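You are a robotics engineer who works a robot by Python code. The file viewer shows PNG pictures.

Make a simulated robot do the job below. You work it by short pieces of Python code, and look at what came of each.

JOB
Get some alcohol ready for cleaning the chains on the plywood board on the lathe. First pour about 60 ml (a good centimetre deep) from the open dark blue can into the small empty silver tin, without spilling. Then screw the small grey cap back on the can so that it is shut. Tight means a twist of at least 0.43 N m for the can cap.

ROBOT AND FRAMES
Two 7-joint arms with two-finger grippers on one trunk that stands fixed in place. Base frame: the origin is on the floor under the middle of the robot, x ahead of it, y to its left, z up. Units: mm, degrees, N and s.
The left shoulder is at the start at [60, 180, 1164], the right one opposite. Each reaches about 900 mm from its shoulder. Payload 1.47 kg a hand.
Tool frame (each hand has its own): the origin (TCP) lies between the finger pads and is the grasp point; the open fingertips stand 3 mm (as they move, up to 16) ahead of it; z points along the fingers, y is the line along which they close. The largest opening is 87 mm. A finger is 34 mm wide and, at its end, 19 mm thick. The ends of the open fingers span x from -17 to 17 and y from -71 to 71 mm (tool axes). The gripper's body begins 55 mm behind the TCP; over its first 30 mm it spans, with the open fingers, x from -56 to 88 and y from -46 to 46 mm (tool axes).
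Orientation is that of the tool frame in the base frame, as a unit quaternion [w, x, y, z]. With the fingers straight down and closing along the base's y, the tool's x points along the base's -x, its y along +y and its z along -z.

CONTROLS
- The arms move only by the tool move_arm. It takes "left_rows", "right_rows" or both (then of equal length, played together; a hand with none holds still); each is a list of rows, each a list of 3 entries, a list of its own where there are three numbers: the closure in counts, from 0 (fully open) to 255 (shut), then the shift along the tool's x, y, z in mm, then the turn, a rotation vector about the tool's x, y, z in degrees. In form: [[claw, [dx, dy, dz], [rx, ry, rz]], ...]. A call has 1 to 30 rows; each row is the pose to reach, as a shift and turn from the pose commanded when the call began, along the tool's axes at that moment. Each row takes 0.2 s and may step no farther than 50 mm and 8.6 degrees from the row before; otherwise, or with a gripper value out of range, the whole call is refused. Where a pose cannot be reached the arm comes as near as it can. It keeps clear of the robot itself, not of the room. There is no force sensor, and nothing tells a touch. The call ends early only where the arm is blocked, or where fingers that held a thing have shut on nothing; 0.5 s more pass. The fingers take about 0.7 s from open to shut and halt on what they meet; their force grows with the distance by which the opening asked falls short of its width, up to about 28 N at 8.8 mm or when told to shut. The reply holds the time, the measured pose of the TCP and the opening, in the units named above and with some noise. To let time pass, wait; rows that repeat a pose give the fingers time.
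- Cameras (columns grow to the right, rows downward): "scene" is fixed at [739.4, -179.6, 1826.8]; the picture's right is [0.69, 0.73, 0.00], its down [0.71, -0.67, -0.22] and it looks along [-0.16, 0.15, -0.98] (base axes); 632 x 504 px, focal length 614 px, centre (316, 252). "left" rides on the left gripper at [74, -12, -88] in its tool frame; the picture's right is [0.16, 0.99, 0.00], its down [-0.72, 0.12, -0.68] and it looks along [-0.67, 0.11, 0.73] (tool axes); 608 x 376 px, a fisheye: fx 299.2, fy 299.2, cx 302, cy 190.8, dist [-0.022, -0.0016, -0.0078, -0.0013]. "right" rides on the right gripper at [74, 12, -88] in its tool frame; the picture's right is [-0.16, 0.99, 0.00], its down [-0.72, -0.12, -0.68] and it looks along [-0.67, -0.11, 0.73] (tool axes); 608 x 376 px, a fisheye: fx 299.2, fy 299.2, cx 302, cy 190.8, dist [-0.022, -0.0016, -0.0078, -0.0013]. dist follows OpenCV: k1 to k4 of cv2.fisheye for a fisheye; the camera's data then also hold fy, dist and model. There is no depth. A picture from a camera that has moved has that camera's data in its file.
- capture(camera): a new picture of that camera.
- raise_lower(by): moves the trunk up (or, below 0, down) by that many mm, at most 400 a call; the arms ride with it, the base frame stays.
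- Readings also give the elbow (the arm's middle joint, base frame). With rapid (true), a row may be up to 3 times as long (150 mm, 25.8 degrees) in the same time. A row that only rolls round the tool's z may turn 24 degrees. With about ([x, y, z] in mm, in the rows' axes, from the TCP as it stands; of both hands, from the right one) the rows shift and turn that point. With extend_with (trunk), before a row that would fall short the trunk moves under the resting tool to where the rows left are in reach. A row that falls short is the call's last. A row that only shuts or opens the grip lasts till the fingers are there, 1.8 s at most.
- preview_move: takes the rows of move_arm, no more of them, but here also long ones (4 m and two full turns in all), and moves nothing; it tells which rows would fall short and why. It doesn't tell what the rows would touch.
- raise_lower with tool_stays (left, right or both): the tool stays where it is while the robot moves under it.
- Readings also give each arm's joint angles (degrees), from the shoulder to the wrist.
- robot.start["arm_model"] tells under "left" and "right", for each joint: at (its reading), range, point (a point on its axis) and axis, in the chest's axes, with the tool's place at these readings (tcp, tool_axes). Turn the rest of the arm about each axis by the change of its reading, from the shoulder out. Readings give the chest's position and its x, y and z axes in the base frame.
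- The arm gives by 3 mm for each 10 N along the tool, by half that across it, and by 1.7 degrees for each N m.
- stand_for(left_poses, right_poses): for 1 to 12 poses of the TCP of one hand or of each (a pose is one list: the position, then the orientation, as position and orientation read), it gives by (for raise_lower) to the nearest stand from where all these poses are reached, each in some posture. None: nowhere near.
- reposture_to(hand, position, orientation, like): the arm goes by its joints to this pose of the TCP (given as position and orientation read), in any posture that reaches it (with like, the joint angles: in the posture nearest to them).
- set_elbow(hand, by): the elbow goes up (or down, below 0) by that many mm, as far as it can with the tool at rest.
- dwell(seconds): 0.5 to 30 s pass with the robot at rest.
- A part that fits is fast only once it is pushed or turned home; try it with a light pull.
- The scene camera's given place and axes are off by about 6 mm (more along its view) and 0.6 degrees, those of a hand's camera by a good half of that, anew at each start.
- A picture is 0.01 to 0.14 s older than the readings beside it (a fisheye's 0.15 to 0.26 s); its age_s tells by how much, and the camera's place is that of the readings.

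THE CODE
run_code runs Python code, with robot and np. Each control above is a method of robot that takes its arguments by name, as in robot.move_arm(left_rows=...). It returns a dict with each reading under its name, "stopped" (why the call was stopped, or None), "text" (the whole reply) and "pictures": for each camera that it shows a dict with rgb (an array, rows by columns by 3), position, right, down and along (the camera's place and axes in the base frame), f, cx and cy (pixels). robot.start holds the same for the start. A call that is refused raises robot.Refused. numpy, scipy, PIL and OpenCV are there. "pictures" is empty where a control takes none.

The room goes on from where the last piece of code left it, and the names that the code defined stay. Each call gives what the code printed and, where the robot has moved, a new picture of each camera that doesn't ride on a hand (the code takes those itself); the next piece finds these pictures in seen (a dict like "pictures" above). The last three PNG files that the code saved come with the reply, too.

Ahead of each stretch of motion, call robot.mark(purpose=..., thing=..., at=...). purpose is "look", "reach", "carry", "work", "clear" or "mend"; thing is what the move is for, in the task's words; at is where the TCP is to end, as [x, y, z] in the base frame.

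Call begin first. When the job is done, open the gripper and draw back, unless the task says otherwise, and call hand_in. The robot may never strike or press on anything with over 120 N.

Request:
begin()

```text
The code runs in /workdir/runs/start0.
time_s: 0.0
left_position: [525.4, 60.9, 1293.6]
left_orientation: [0.0, 0.0, 1.0, 0.0]
left_grip_width: 86.7
left_joint angles: [-25.0, 24.0, 0.7, 81.8, -18.4, 83.5, 29.3]
left_elbow: [228.3, 217.5, 1487.8]
right_position: [463.8, -330.4, 1191.5]
right_orientation: [0.0, 0.0, 1.0, 0.0]
right_grip_width: 87.0
right_joint angles: [7.2, 7.6, -2.4, 105.4, -21.5, 65.2, -0.7]
right_elbow: [146.0, -313.7, 1493.9]
trunk travel left (down, up): [-163.0, 67.0]
chest position: [30.0, -1.0, 1164.2]
chest axes: [[1.0, 0.0, 0.0], [0.0, 1.0, 0.0], [0.0, 0.0, 1.0]]
at 0 s; pictures: scene
```

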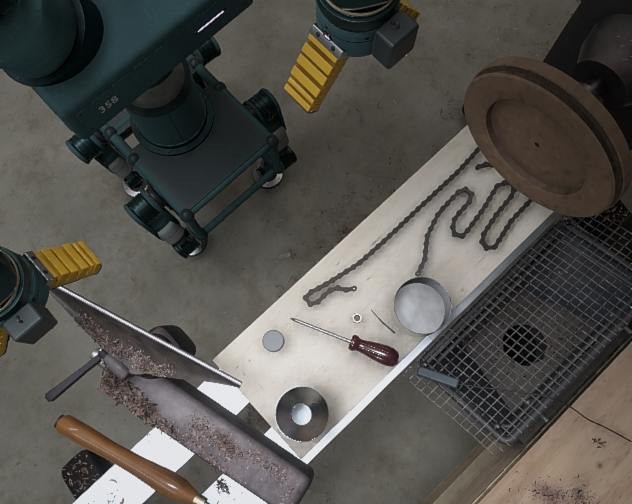

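```python
import numpy as np, cv2
from PIL import Image
print(robot.start.keys())
print(robot.start['arm_model'])
P=robot.start['pictures']
for k,v in P.items(): print(k,{a:b for a,b in v.items() if a!='rgb'})
def save(pic,name,crop=None,s=2):
    im=pic['rgb'] if isinstance(pic,dict) else pic
    if crop: im=im[crop[1]:crop[3],crop[0]:crop[2]]
    im=cv2.resize(np.ascontiguousarray(im),None,fx=s,fy=s,interpolation=cv2.INTER_CUBIC)
    Image.fromarray(im).save(name)
S0=P['scene']
save(S0,'s.png',(200,240,480,480),4)
r=robot.capture(camera='left'); L0=r['pictures']['left']; print(r['text'])
r=robot.capture(camera='right'); R0=r['pictures']['right']; print(r['text'])
print({a:b for a,b in R0.items() if a!='rgb'})
save(L0,'l.png');save(R0,'r.png')
```

```text
dict_keys(['stopped', 'text', 'time_s', 'left_position', 'left_orientation', 'left_grip_width', 'left_joint angles', 'left_elbow', 'right_position', 'right_orientation', 'right_grip_width', 'right_joint angles', 'right_elbow', 'trunk travel left (down, up)', 'chest position', 'chest axes', 'pictures', 'arm_model'])
{'left': {'at': [-25.02, 23.97, 0.69, 81.83, -18.4, 83.54, 29.27], 'range': [[-129.0, 129.0], [-84.0, 118.0], [-147.0, 147.0], [2.0, 147.0], [-164.0, 164.0], [-115.0, 115.0], [-172.0, 172.0]], 'point': [[30.0, 122.9, -155.6], [30.0, 179.7, 0.0], [70.2, 196.3, 100.2], [194.9, 215.8, 324.7], [297.4, 171.9, 348.0], [495.4, 60.9, 322.3], [495.4, 60.9, 252.3]], 'axis': [[0.0, 0.3429, 0.9394], [0.4229, 0.8512, -0.3107], [-0.3681, -0.1519, -0.9173], [0.4329, 0.8451, -0.3137], [-0.8668, 0.4858, 0.1125], [0.4889, 0.8723, 0.0], [0.0, 0.0, 1.0]], 'slides': [False, False, False, False, False, False, False], 'tcp': [495.4, 60.9, 129.9], 'tool_axes': [[-1.0, -0.0001, 0.0], [-0.0001, 1.0, 0.0], [0.0, 0.0, -1.0]]}, 'right':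 {'at': [7.23, 7.63, -2.35, 105.38, -21.53, 65.15, -0.74], 'range': [[-129.0, 129.0], [-84.0, 118.0], [-147.0, 147.0], [2.0, 147.0], [-164.0, 164.0], [-115.0, 115.0], [-172.0, 172.0]], 'point': [[30.0, -122.9, -155.6], [30.0, -179.7, 0.0], [44.4, -218.5, 101.1], [114.6, -313.3, 330.0], [226.7, -328.5, 316.5], [434.0, -331.1, 220.5], [434.0, -331.1, 150.5]], 'axis': [[0.0, 0.3429, -0.9394], [0.1259, 0.9319, 0.3402], [0.1317, -0.3556, 0.9253], [0.1662, 0.9282, 0.333], [0.9073, -0.0116, -0.4203], [0.0128, 0.9999, 0.0], [0.0, 0.0, -1.0]], 'slides': [False, False, False, False, False, False, False], 'tcp': [434.0, -331.1, 28.1], 'tool_axes': [[-1.0, -0.0001, 0.0], [-0.0001, 1.0, 0.0], [0.0, 0.0, -1.0]]}}
scene {'position': array([ 739.4, -179.6, 1826.8]), 'right': array([0.685 , 0.7286, 0.    ]), 'down': array([ 0.7108, -0.6683, -0.2196]), 'along': array([-0.16  ,  0.1504, -0.9756]), 'f': 613.7, 'cx': 316.0, 'cy': 252.0, 'age_s': 0.025}
right {'position': array([ 388.7, -320.4, 1280. ]), 'right': array([ 1.587e-01,  9.873e-01, -6.000e-04]), 'down': array([ 0.724 , -0.116 ,  0.6799]), 'along': array([ 0.6713, -0.1083, -0.7333]), 'f': 299.2, 'cx': 302.0, 'cy': 190.8, 'fy': 299.2, 'dist': array([-0.022 , -0.0016, -0.0078, -0.0013]), 'model': 'fisheye', 'age_s': 0.201}
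left {'position': array([ 451.5,   48.4, 1382.5]), 'right': array([-0.1598,  0.9871,  0.002 ]), 'down': array([0.7236, 0.1158, 0.6805]), 'along': array([ 0.6714,  0.1101, -0.7328]), 'f': 299.2, 'cx': 302.0, 'cy': 190.8, 'fy': 299.2, 'dist': array([-0.022 , -0.0016, -0.0078, -0.0013]), 'model': 'fisheye', 'age_s': 0.2}
taken
taken
{'position': array([ 388.7, -320.4, 1280. ]), 'right': array([ 1.587e-01,  9.873e-01, -6.000e-04]), 'down': array([ 0.724 , -0.116 ,  0.6799]), 'along': array([ 0.6713, -0.1083, -0.7333]), 'f': 299.2, 'cx': 302.0, 'cy': 190.8, 'fy': 299.2, 'dist': array([-0.022 , -0.0016, -0.0078, -0.0013]), 'model': 'fisheye', 'age_s': 0.201}
at 0 s; pictures: s.png, l.png, r.png
```

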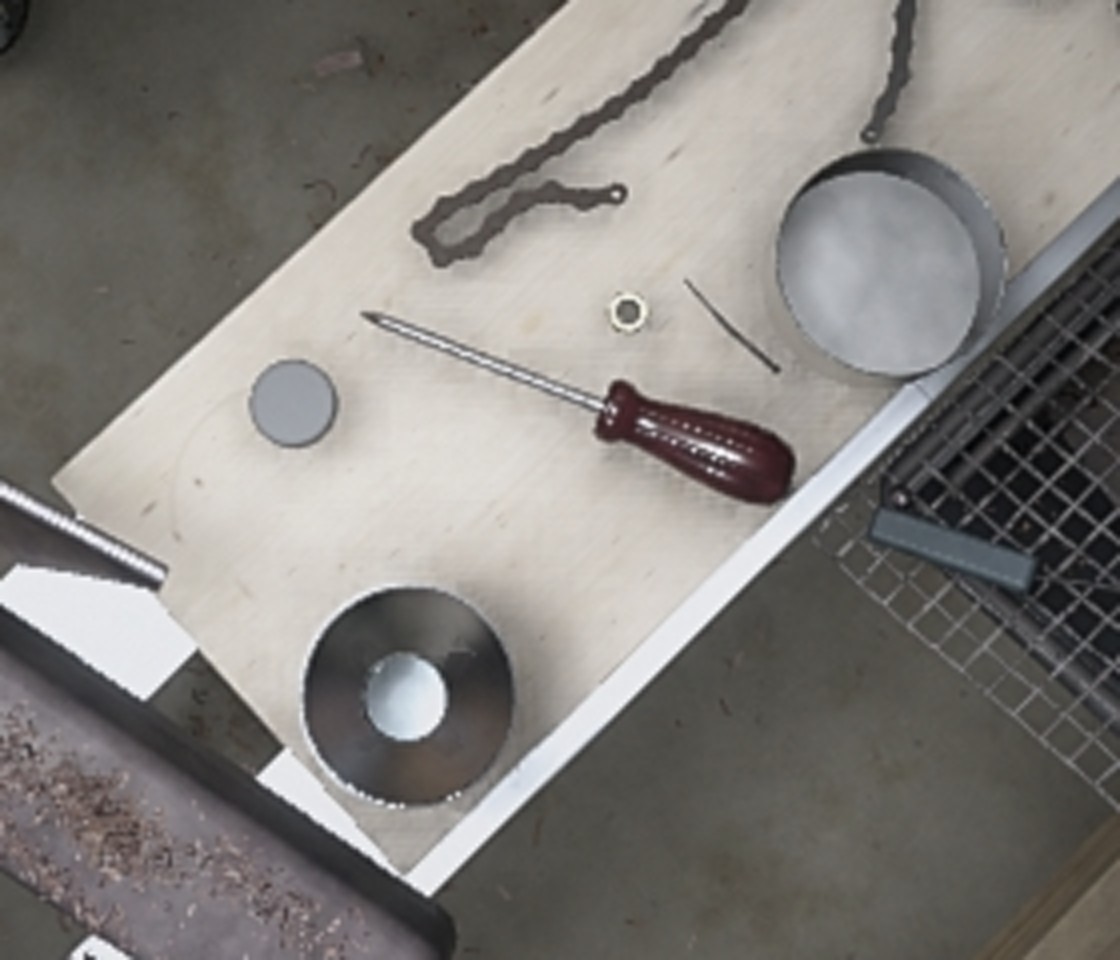

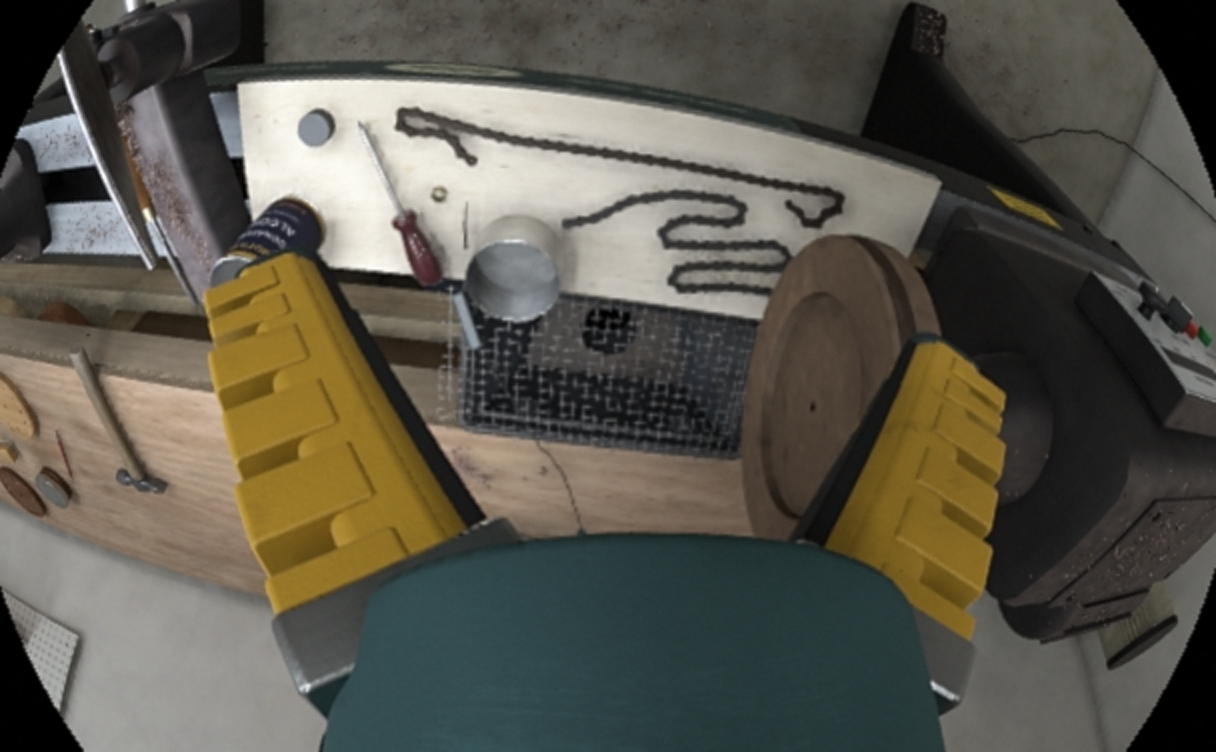

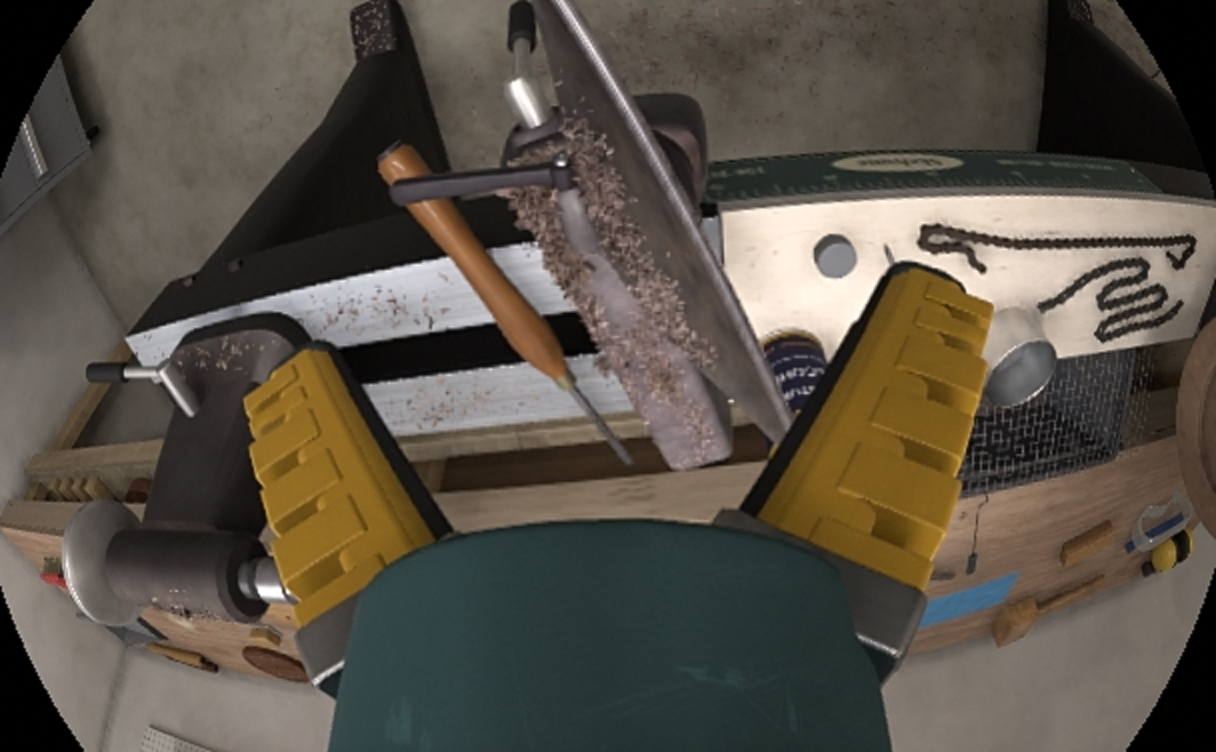

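```python
from scipy.spatial.transform import Rotation as Rot
from scipy.optimize import least_squares
def ray(p,u,v):
    if p.get('model')=='fisheye':
        K=np.array([[p['f'],0,p['cx']],[0,p['fy'],p['cy']],[0,0,1]])
        xd=(u-p['cx'])/p['f']; yd=(v-p['cy'])/p['fy']; td=np.hypot(xd,yd); t=td; k=p['dist']
        for _ in range(30):
            t=t-(t*(1+k[0]*t**2+k[1]*t**4+k[2]*t**6+k[3]*t**8)-td)/(1+3*k[0]*t**2+5*k[1]*t**4+7*k[2]*t**6+9*k[3]*t**8)
        c=np.array([np.sin(t)*xd/max(td,1e-9),np.sin(t)*yd/max(td,1e-9),np.cos(t)])
    else:
        c=np.array([(u-p['cx'])/p['f'],(v-p['cy'])/p['f'],1]); c/=np.linalg.norm(c)
    d=c[0]*np.array(p['right'])+c[1]*np.array(p['down'])+c[2]*np.array(p['along'])
    return np.array(p['position'],float),d/np.linalg.norm(d)
def proj(p,X):
    X=np.atleast_2d(X)-np.array(p['position'])
    x=X@np.array(p['right']);y=X@np.array(p['down']);z=X@np.array(p['along'])
    if p.get('model')=='fisheye':
        r=np.hypot(x,y);t=np.arctan2(r,z);k=p['dist']
        td=t*(1+k[0]*t**2+k[1]*t**4+k[2]*t**6+k[3]*t**8)
        return np.c_[p['cx']+p['f']*td*x/r,p['cy']+p['fy']*td*y/r]
    return np.c_[p['cx']+p['f']*x/z,p['cy']+p['f']*y/z]
def tri(obs):
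    A=np.zeros((3,3));b=np.zeros(3);rs=[]
    for p,u,v in obs:
        o,d=ray(p,u,v);M=np.eye(3)-np.outer(d,d);A+=M;b+=M@o;rs.append((o,M))
    X=np.linalg.solve(A,b)
    return X.round(1),[round(float(np.linalg.norm(M@(X-o))),1) for o,M in rs]
def onz(p,u,v,z):
    o,d=ray(p,u,v);return (o+d*(z-o[2])/d[2]).round(1)
def zoom(pic,name,crop,s=6,pts=None,grid=10,gamma=1.0):
    im=pic['rgb'][crop[1]:crop[3],crop[0]:crop[2]]
    if gamma!=1: im=(255*(im/255.)**gamma).astype(np.uint8)
    im=cv2.resize(np.ascontiguousarray(im),None,fx=s,fy=s,interpolation=cv2.INTER_CUBIC)
    if grid:
        for u in range((crop[0]//grid+1)*grid,crop[2],grid):
            x=int((u-crop[0]+.5)*s); cv2.line(im,(x,0),(x,8),(255,255,0),1); cv2.putText(im,str(u),(x-12,20),0,0.35,(255,255,0),1)
        for v in range((crop[1]//grid+1)*grid,crop[3],grid):
            y=int((v-crop[1]+.5)*s); cv2.line(im,(0,y),(8,y),(255,255,0),1); cv2.putText(im,str(v),(10,y+4),0,0.35,(255,255,0),1)
    if pts is not None:
        for q in pts:
            cv2.circle(im,(int((q[0]-crop[0]+.5)*s),int((q[1]-crop[1]+.5)*s)),1,(255,0,0),-1)
    Image.fromarray(im).save(name)
print('cap',tri([(S0,273,340.5),(L0,157.5,64),(R0,417,128)]))
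print('nut',tri([(S0,356.6,317.8),(L0,219.5,97)]))
print('corner',tri([(S0,213,360),(L0,119,42),(R0,360.5,105)]))
print('chain end',tri([(S0,354,288),(L0,236,80),(R0,491,134)]))
print('tin top',tri([(S0,422.5,305.5),(L0,256,140),(R0,510,186)]))
zoom(L0,'l.png',(90,30,300,180),6)
zoom(R0,'r.png',(350,90,560,240),6)
zoom(S0,'s.png',(20,260,340,504),4,grid=20)
```

```text
cap (array([ 637.5, -179.8,  894.8]), [5.2, 5.7, 0.8])
nut (array([701.1, -62.6, 883. ]), [3.5, 3.5])
corner (array([ 594.6, -266.6,  884.5]), [6.7, 6.6, 0.6])
chain end (array([663.4, -32.2, 889.6]), [4.2, 5.1, 2.4])
tin top (array([755.5,  16.3, 933.6]), [2.6, 3.0, 2.2])
at 0 s; pictures: l.png, r.png, s.png
```

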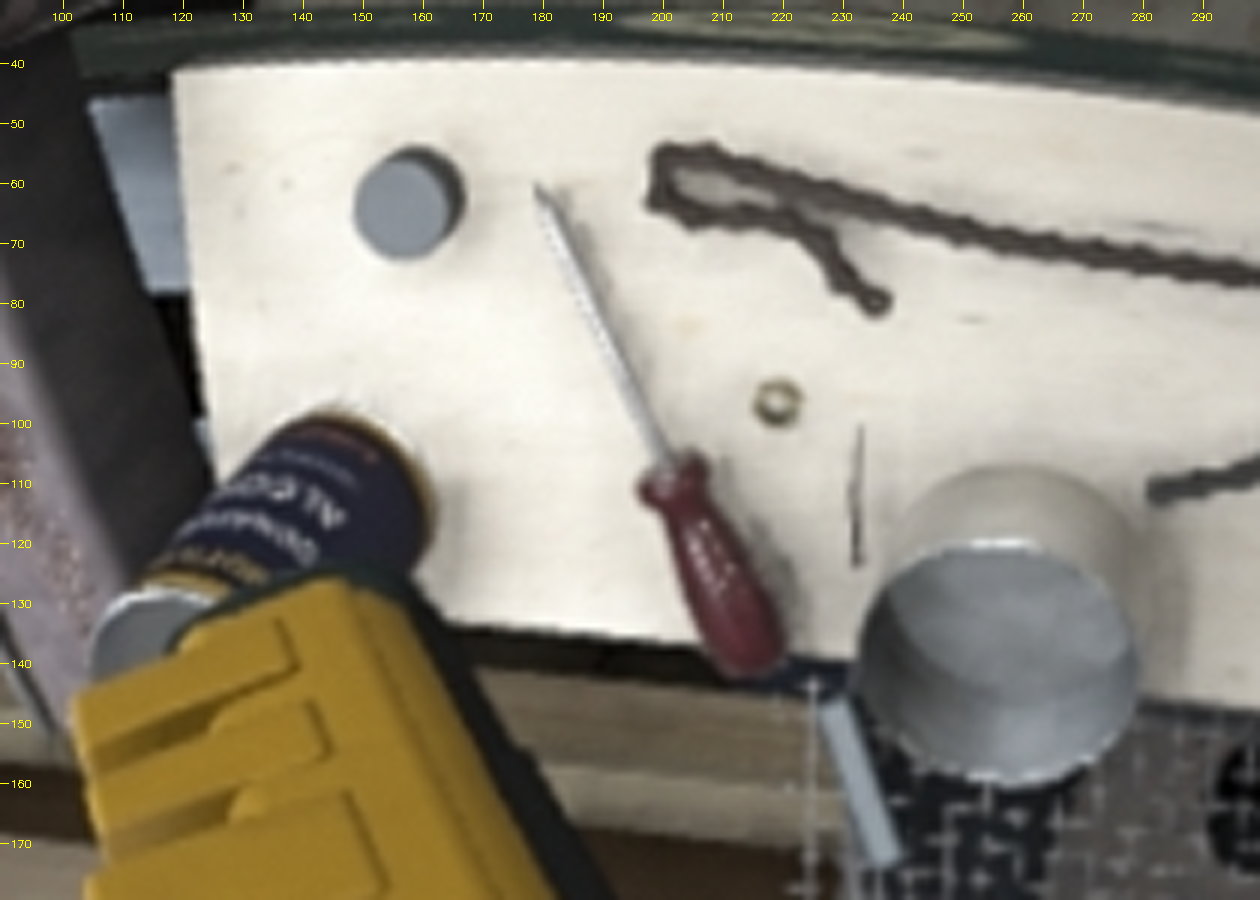

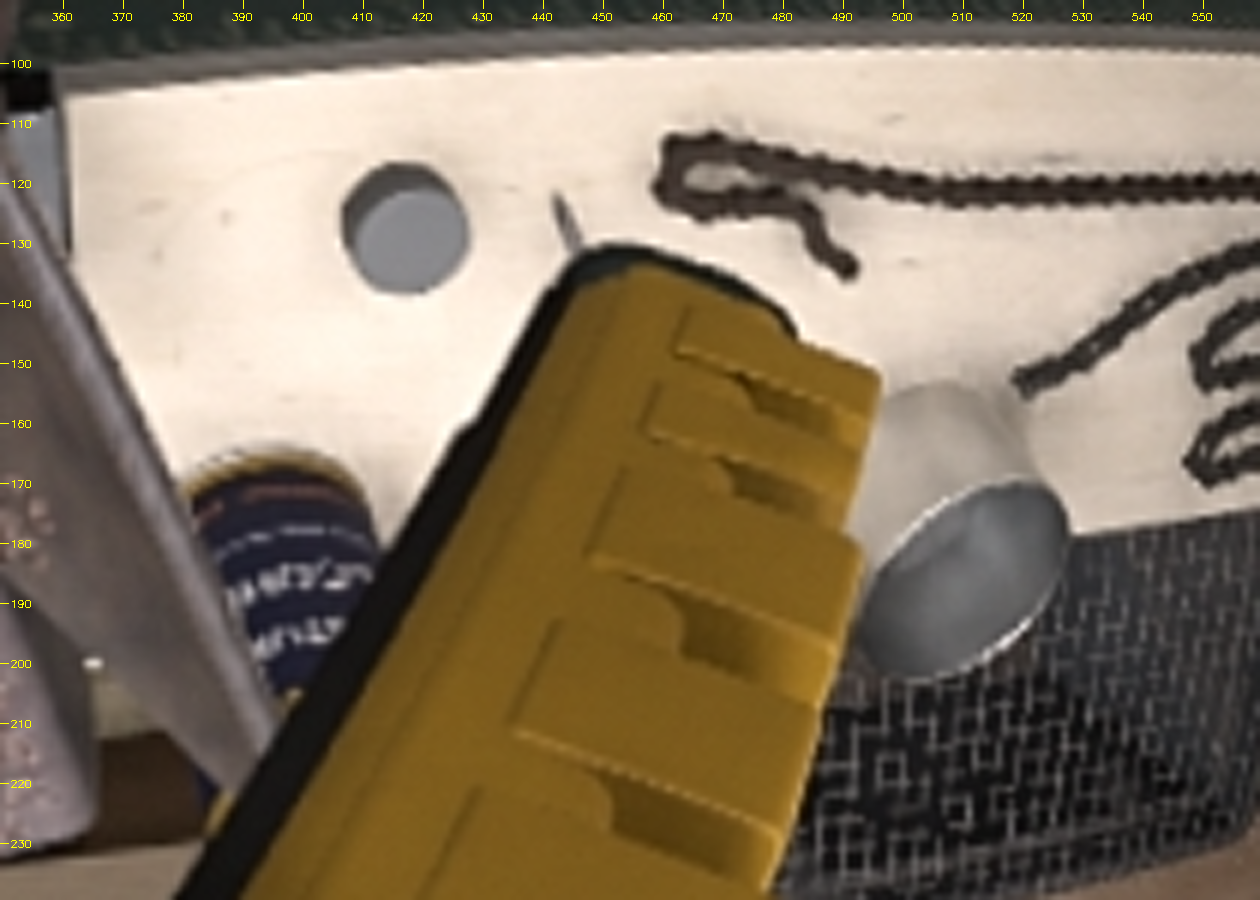

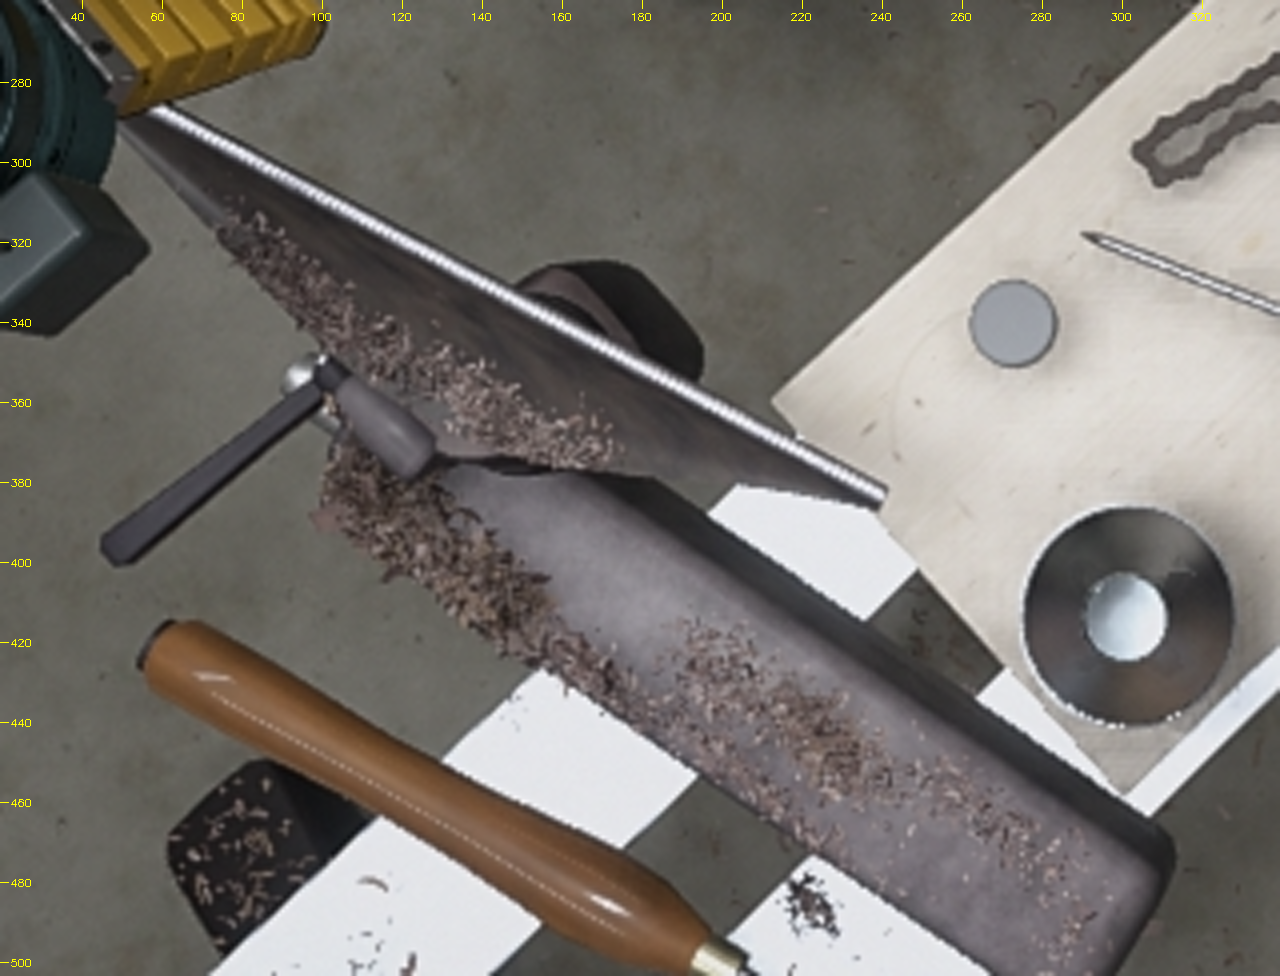

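```python
zoom(L0,'l.png',(270,60,500,280),5)
zoom(R0,'r.png',(480,90,608,260),6)
zoom(S0,'s.png',(380,40,632,340),4,grid=20)
```

```text
at 0 s; pictures: l.png, r.png, s.png
```

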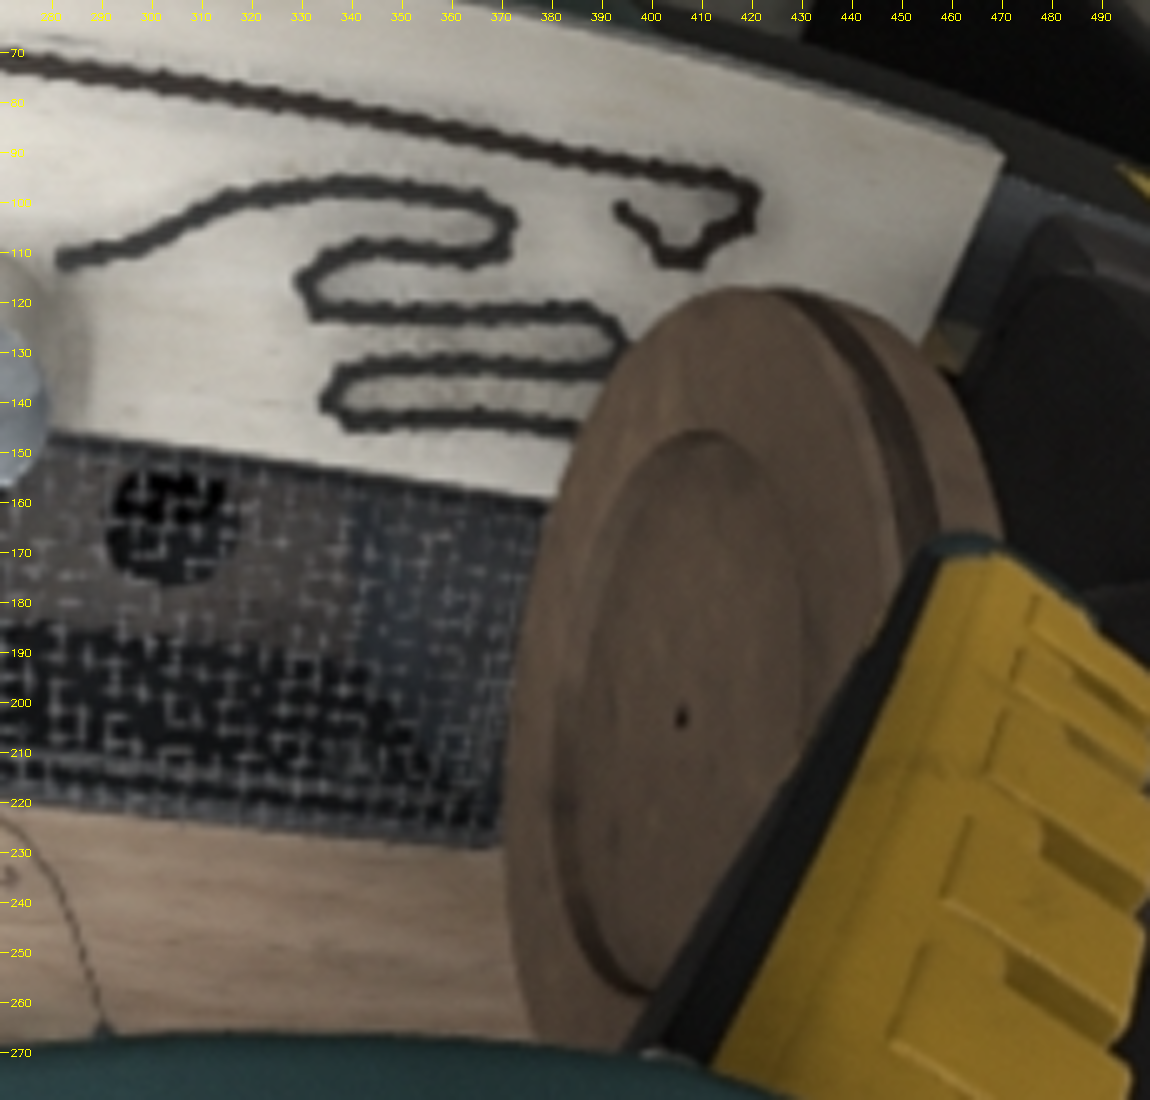

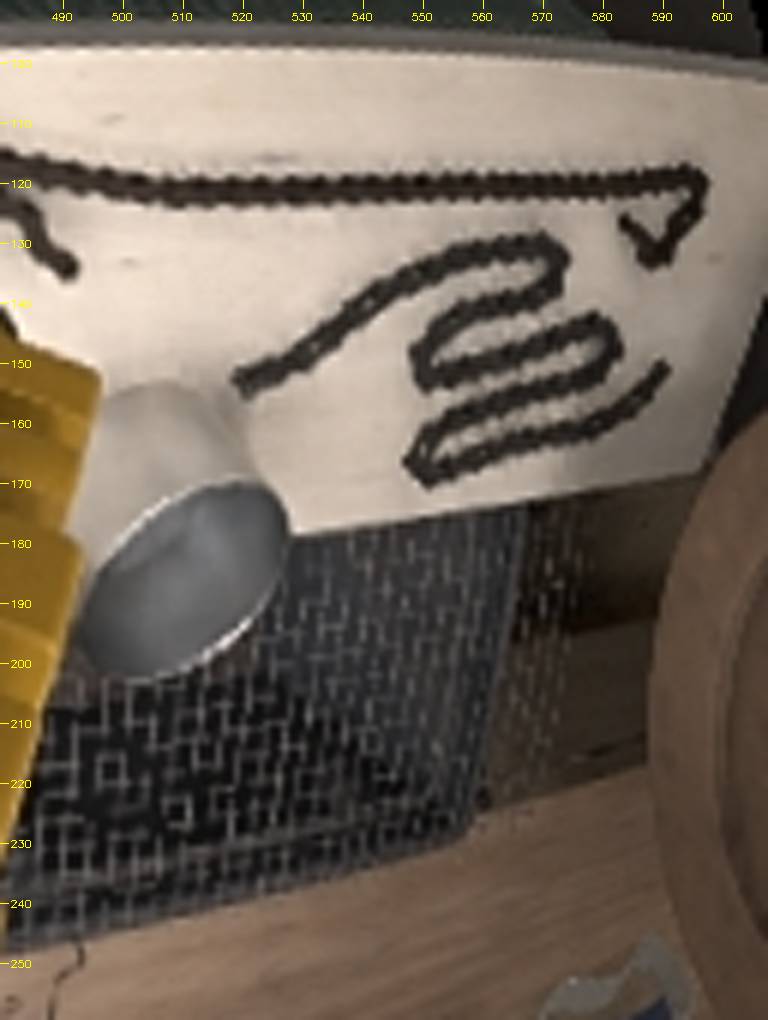

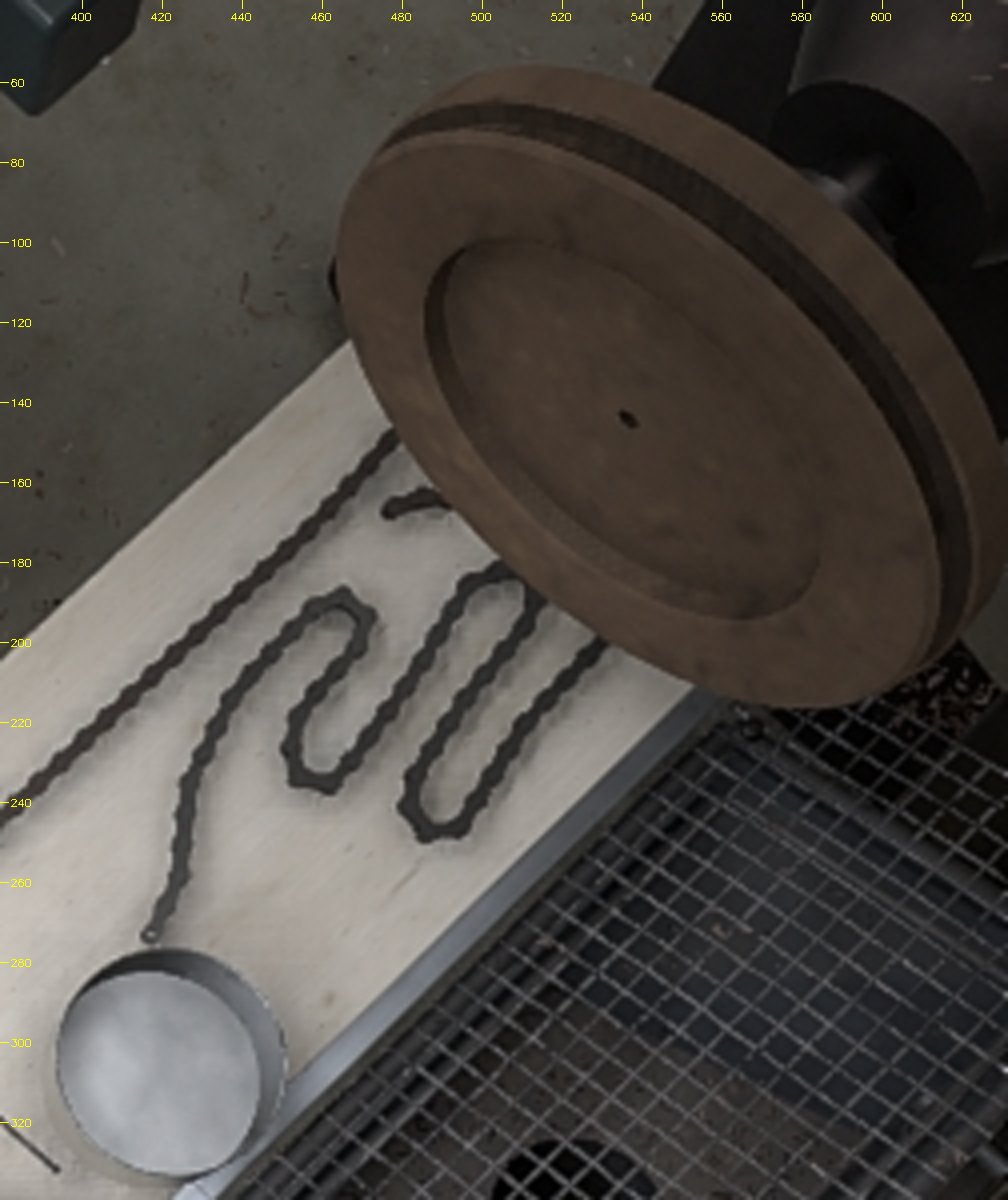

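```python
zoom(L0,'l.png',(0,0,180,180),6)
zoom(R0,'r.png',(230,0,430,250),5)
```

```text
at 0 s; pictures: l.png, r.png
```

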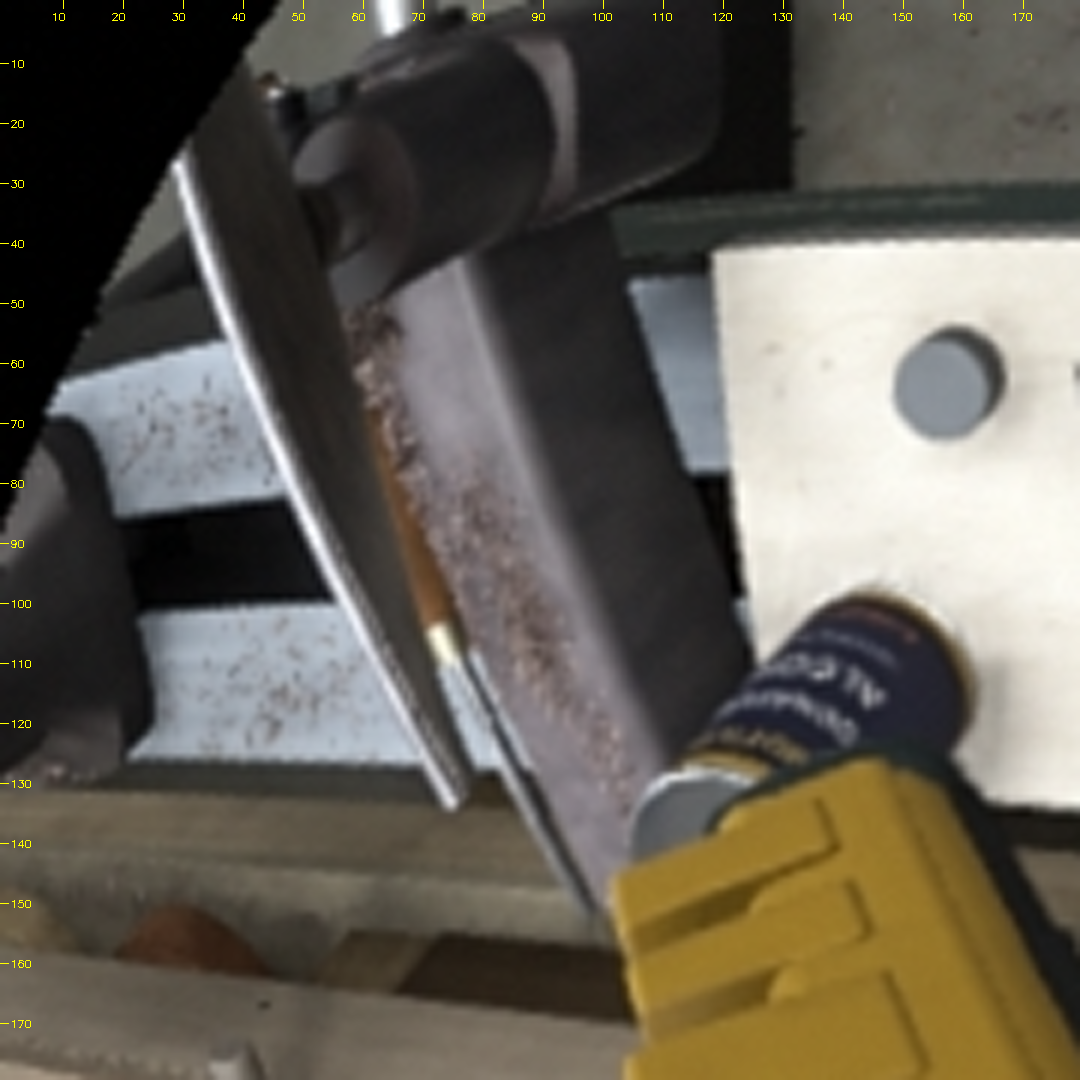

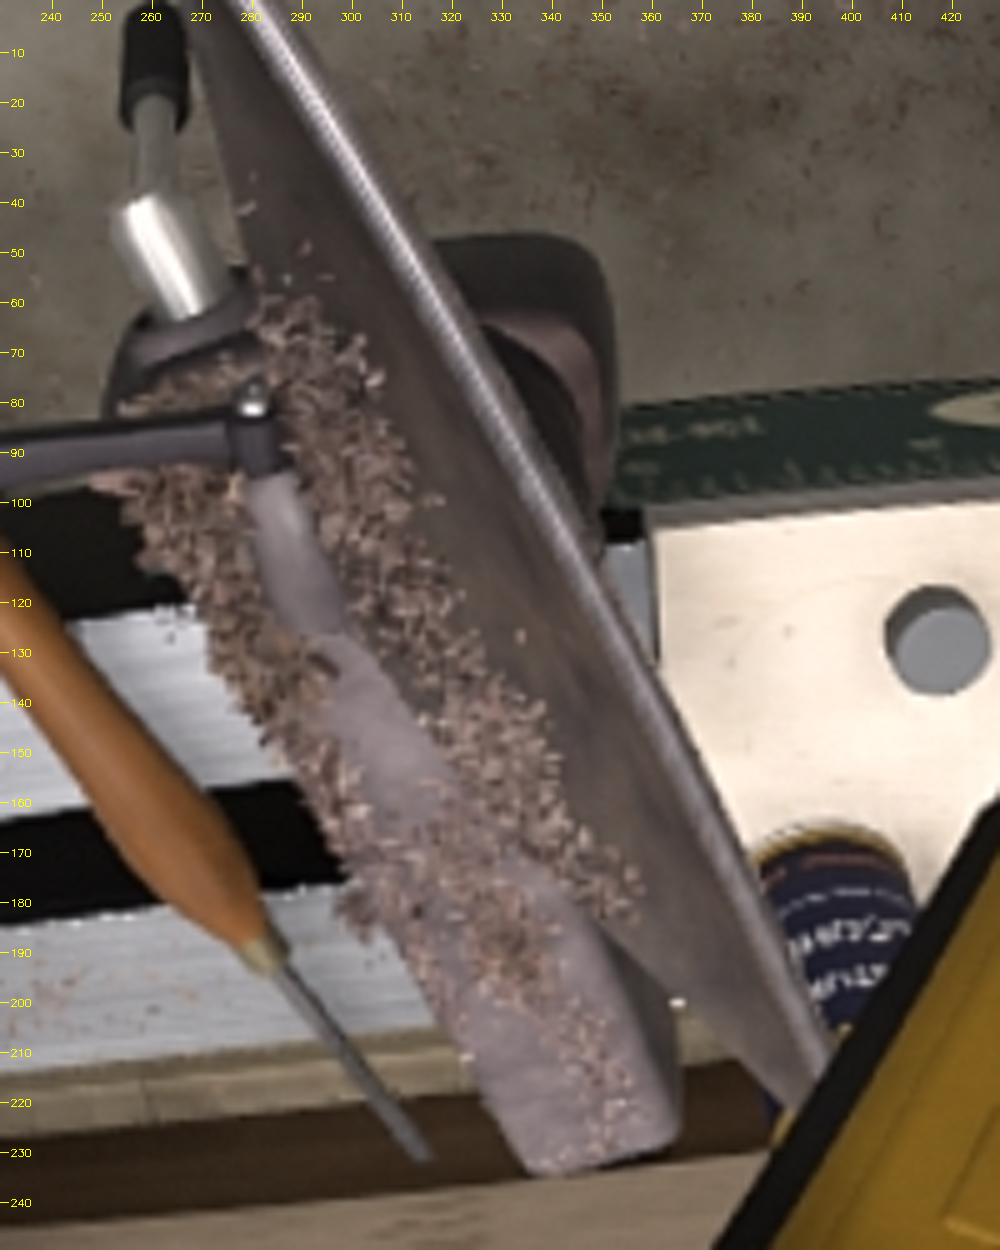

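```python
S0['cam']='scene';L0['cam']='left';R0['cam']='right'
CORR={'scene':np.zeros(6),'left':np.zeros(6),'right':np.zeros(6)}
def cor(p,c=None):
    c=CORR[p['cam']] if c is None else c
    B=np.c_[p['right'],p['down'],p['along']]
    q=dict(p);q['position']=np.array(p['position'])+B@c[:3]
    B2=B@Rot.from_rotvec(np.radians(c[3:])).as_matrix()
    q['right'],q['down'],q['along']=B2.T
    return q
PTS={
'cap':[(S0,273,340.3),(L0,156.7,64.2),(R0,418,129.7)],
'nut':[(S0,356.6,317.7),(L0,219.2,96.7)],
'corner':[(S0,212.3,359.7),(L0,118.2,41.6),(R0,360.3,106)],
'ch1':[(S0,353.8,288),(L0,235.6,79.7),(R0,491,134.2)],
'ch2':[(S0,417,273),(L0,283,111.4),(R0,520,153.3)],
'ch3':[(S0,477,167),(L0,394,101.3),(R0,583.8,126.5)],
'sdtip':[(S0,290,318.3),(L0,178.8,60.3),(R0,442.2,121.5)],
'nail1':[(S0,371,309.7),(L0,233.2,100.5)],
'nail2':[(S0,394,332),(L0,232.5,123.2)],
'bowl':[(S0,536.5,144.2),(L0,406.1,202.8)],
'rest':[(S0,240.5,383),(L0,74.7,133.7)],
'knot':[(S0,249.3,360.3),(L0,137.3,60.2),(R0,376.3,126.2)],
}
def BA(PTS,flat={},verbose=True):
    names=list(PTS);cams=['scene','left','right']
    x0=np.r_[np.concatenate([CORR[c] for c in cams]),np.concatenate([tri(PTS[n])[0] for n in names]),882]
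    def f(x):
        C={c:x[6*i:6*i+6] for i,c in enumerate(cams)};r=[]
        r+=list(C['scene']/np.array([4,4,8,.4,.4,.4]))
        for c in cams[1:]: r+=list(C[c]/np.array([2.3,2.3,3,.25,.25,.25]))
        for i,n in enumerate(names):
            X=x[18+3*i:21+3*i]
            for p,u,v in PTS[n]:
                r+=list((proj(cor(p,C[p['cam']]),X)[0]-[u,v])/0.5)
            if n in flat: r.append((X[2]-x[-1]-flat[n])/1.5)
        return np.array(r)
    s=least_squares(f,x0,loss='soft_l1')
    for i,c in enumerate(cams): CORR[c]=s.x[6*i:6*i+6]
    sd=np.sqrt(np.diag(np.linalg.pinv(s.jac.T@s.jac)))
    out={n:s.x[18+3*i:21+3*i] for i,n in enumerate(names)}
    if verbose:
        print(s.cost,{c:CORR[c].round(2) for c in cams},'board',s.x[-1].round(1),sd[-1].round(1))
        for i,n in enumerate(names): print(n,out[n].round(1),sd[18+3*i:21+3*i].round(1),[np.linalg.norm(proj(cor(p),out[n])[0]-[u,v]).round(1).item() for p,u,v in PTS[n]])
    return out
FLAT={'corner':0,'knot':0,'ch1':4,'ch2':4,'ch3':4,'nail1':1,'nail2':1}
W=BA(PTS,FLAT)
```

```text
26.524456634781217 {'scene': array([ -0.72,  -2.41, -12.35,   0.32,  -0.46,   0.02]), 'left': array([-0.83,  0.23,  3.18, -0.09, -0.01, -0.09]), 'right': array([ 0.3 , -0.42, -0.91,  0.06,  0.19,  0.19])} board 894.6 6.3
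cap [ 632.4 -179.2  907.3] [3.8 2.3 6. ] [0.1, 0.2, 0.1]
nut [693.7 -62.6 898.3] [4.3 2.5 6.5] [0.1, 0.1]
corner [ 589.5 -266.1  895.1] [3.5 2.6 6.4] [0.1, 0.1, 0.2]
ch1 [657.5 -33.8 899.5] [4.  2.6 6.2] [0.1, 0.4, 0.4]
ch2 [708.4  54.7 898.6] [4.6 3.3 6.3] [0.3, 0.5, 0.2]
ch3 [651.2 250.  897.8] [4.3 5.3 6.5] [0.1, 0.0, 0.3]
sdtip [ 624.8 -137.4  902.8] [3.7 2.3 6.1] [0.3, 0.3, 0.5]
nail1 [700.  -37.3 895.6] [4.4 2.6 6.3] [0.1, 0.1]
nail2 [748.5 -36.  895.8] [4.9 2.7 6.3] [0.2, 0.3]
bowl [ 701.6  230.1 1110.2] [4.2 4.5 4.1] [0.1, 0.1]
rest [ 664.3 -241.9 1089.2] [3.6 2.4 4.3] [0.1, 0.1]
knot [ 628.9 -226.7  894.1] [3.8 2.7 6.3] [0.6, 0.1, 10.2]
at 0 s; pictures: none, as the robot has not moved
```

```python
PTS['knot']=PTS['knot'][:2]
W=BA(PTS,FLAT)
zoom(S0,'s.png',(265,378,340,450),14,gamma=0.8)
zoom(L0,'l.png',(95,90,175,160),14,gamma=0.7)
zoom(R0,'r.png',(365,155,435,240),12,gamma=0.7)
```

```text
5.961343457236901 {'scene': array([-6.200e-01, -2.240e+00, -1.105e+01,  3.300e-01, -4.300e-01,
        1.000e-02]), 'left': array([-0.77,  0.11,  4.03, -0.09,  0.01, -0.07]), 'right': array([ 0.24, -0.3 , -1.26,  0.05,  0.17,  0.18])} board 894.5 6.3
cap [ 632.7 -178.8  906.7] [3.8 2.3 6.1] [0.1, 0.2, 0.3]
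nut [693.9 -62.2 898. ] [4.4 2.5 6.5] [0.1, 0.1]
corner [ 589.8 -265.8  894.5] [3.6 2.6 6.4] [0.1, 0.1, 0.1]
ch1 [657.8 -33.4 899.2] [4.1 2.6 6.2] [0.1, 0.4, 0.3]
ch2 [708.6  55.  898.4] [4.6 3.2 6.3] [0.3, 0.5, 0.2]
ch3 [651.4 250.1 897.7] [4.3 5.2 6.5] [0.1, 0.0, 0.3]
sdtip [ 625.1 -137.   902.2] [3.8 2.3 6.1] [0.2, 0.3, 0.4]
nail1 [700.2 -36.8 895.4] [4.4 2.6 6.3] [0.1, 0.1]
nail2 [748.6 -35.6 895.6] [4.9 2.7 6.3] [0.2, 0.3]
bowl [ 701.7  230.1 1109.9] [4.2 4.5 4.1] [0.1, 0.1]
rest [ 664.5 -241.4 1088.7] [3.6 2.4 4.4] [0.1, 0.1]
knot [ 628.9 -225.3  894.5] [3.9 2.5 6.4] [0.1, 0.1]
at 0 s; pictures: s.png, l.png, r.png
```

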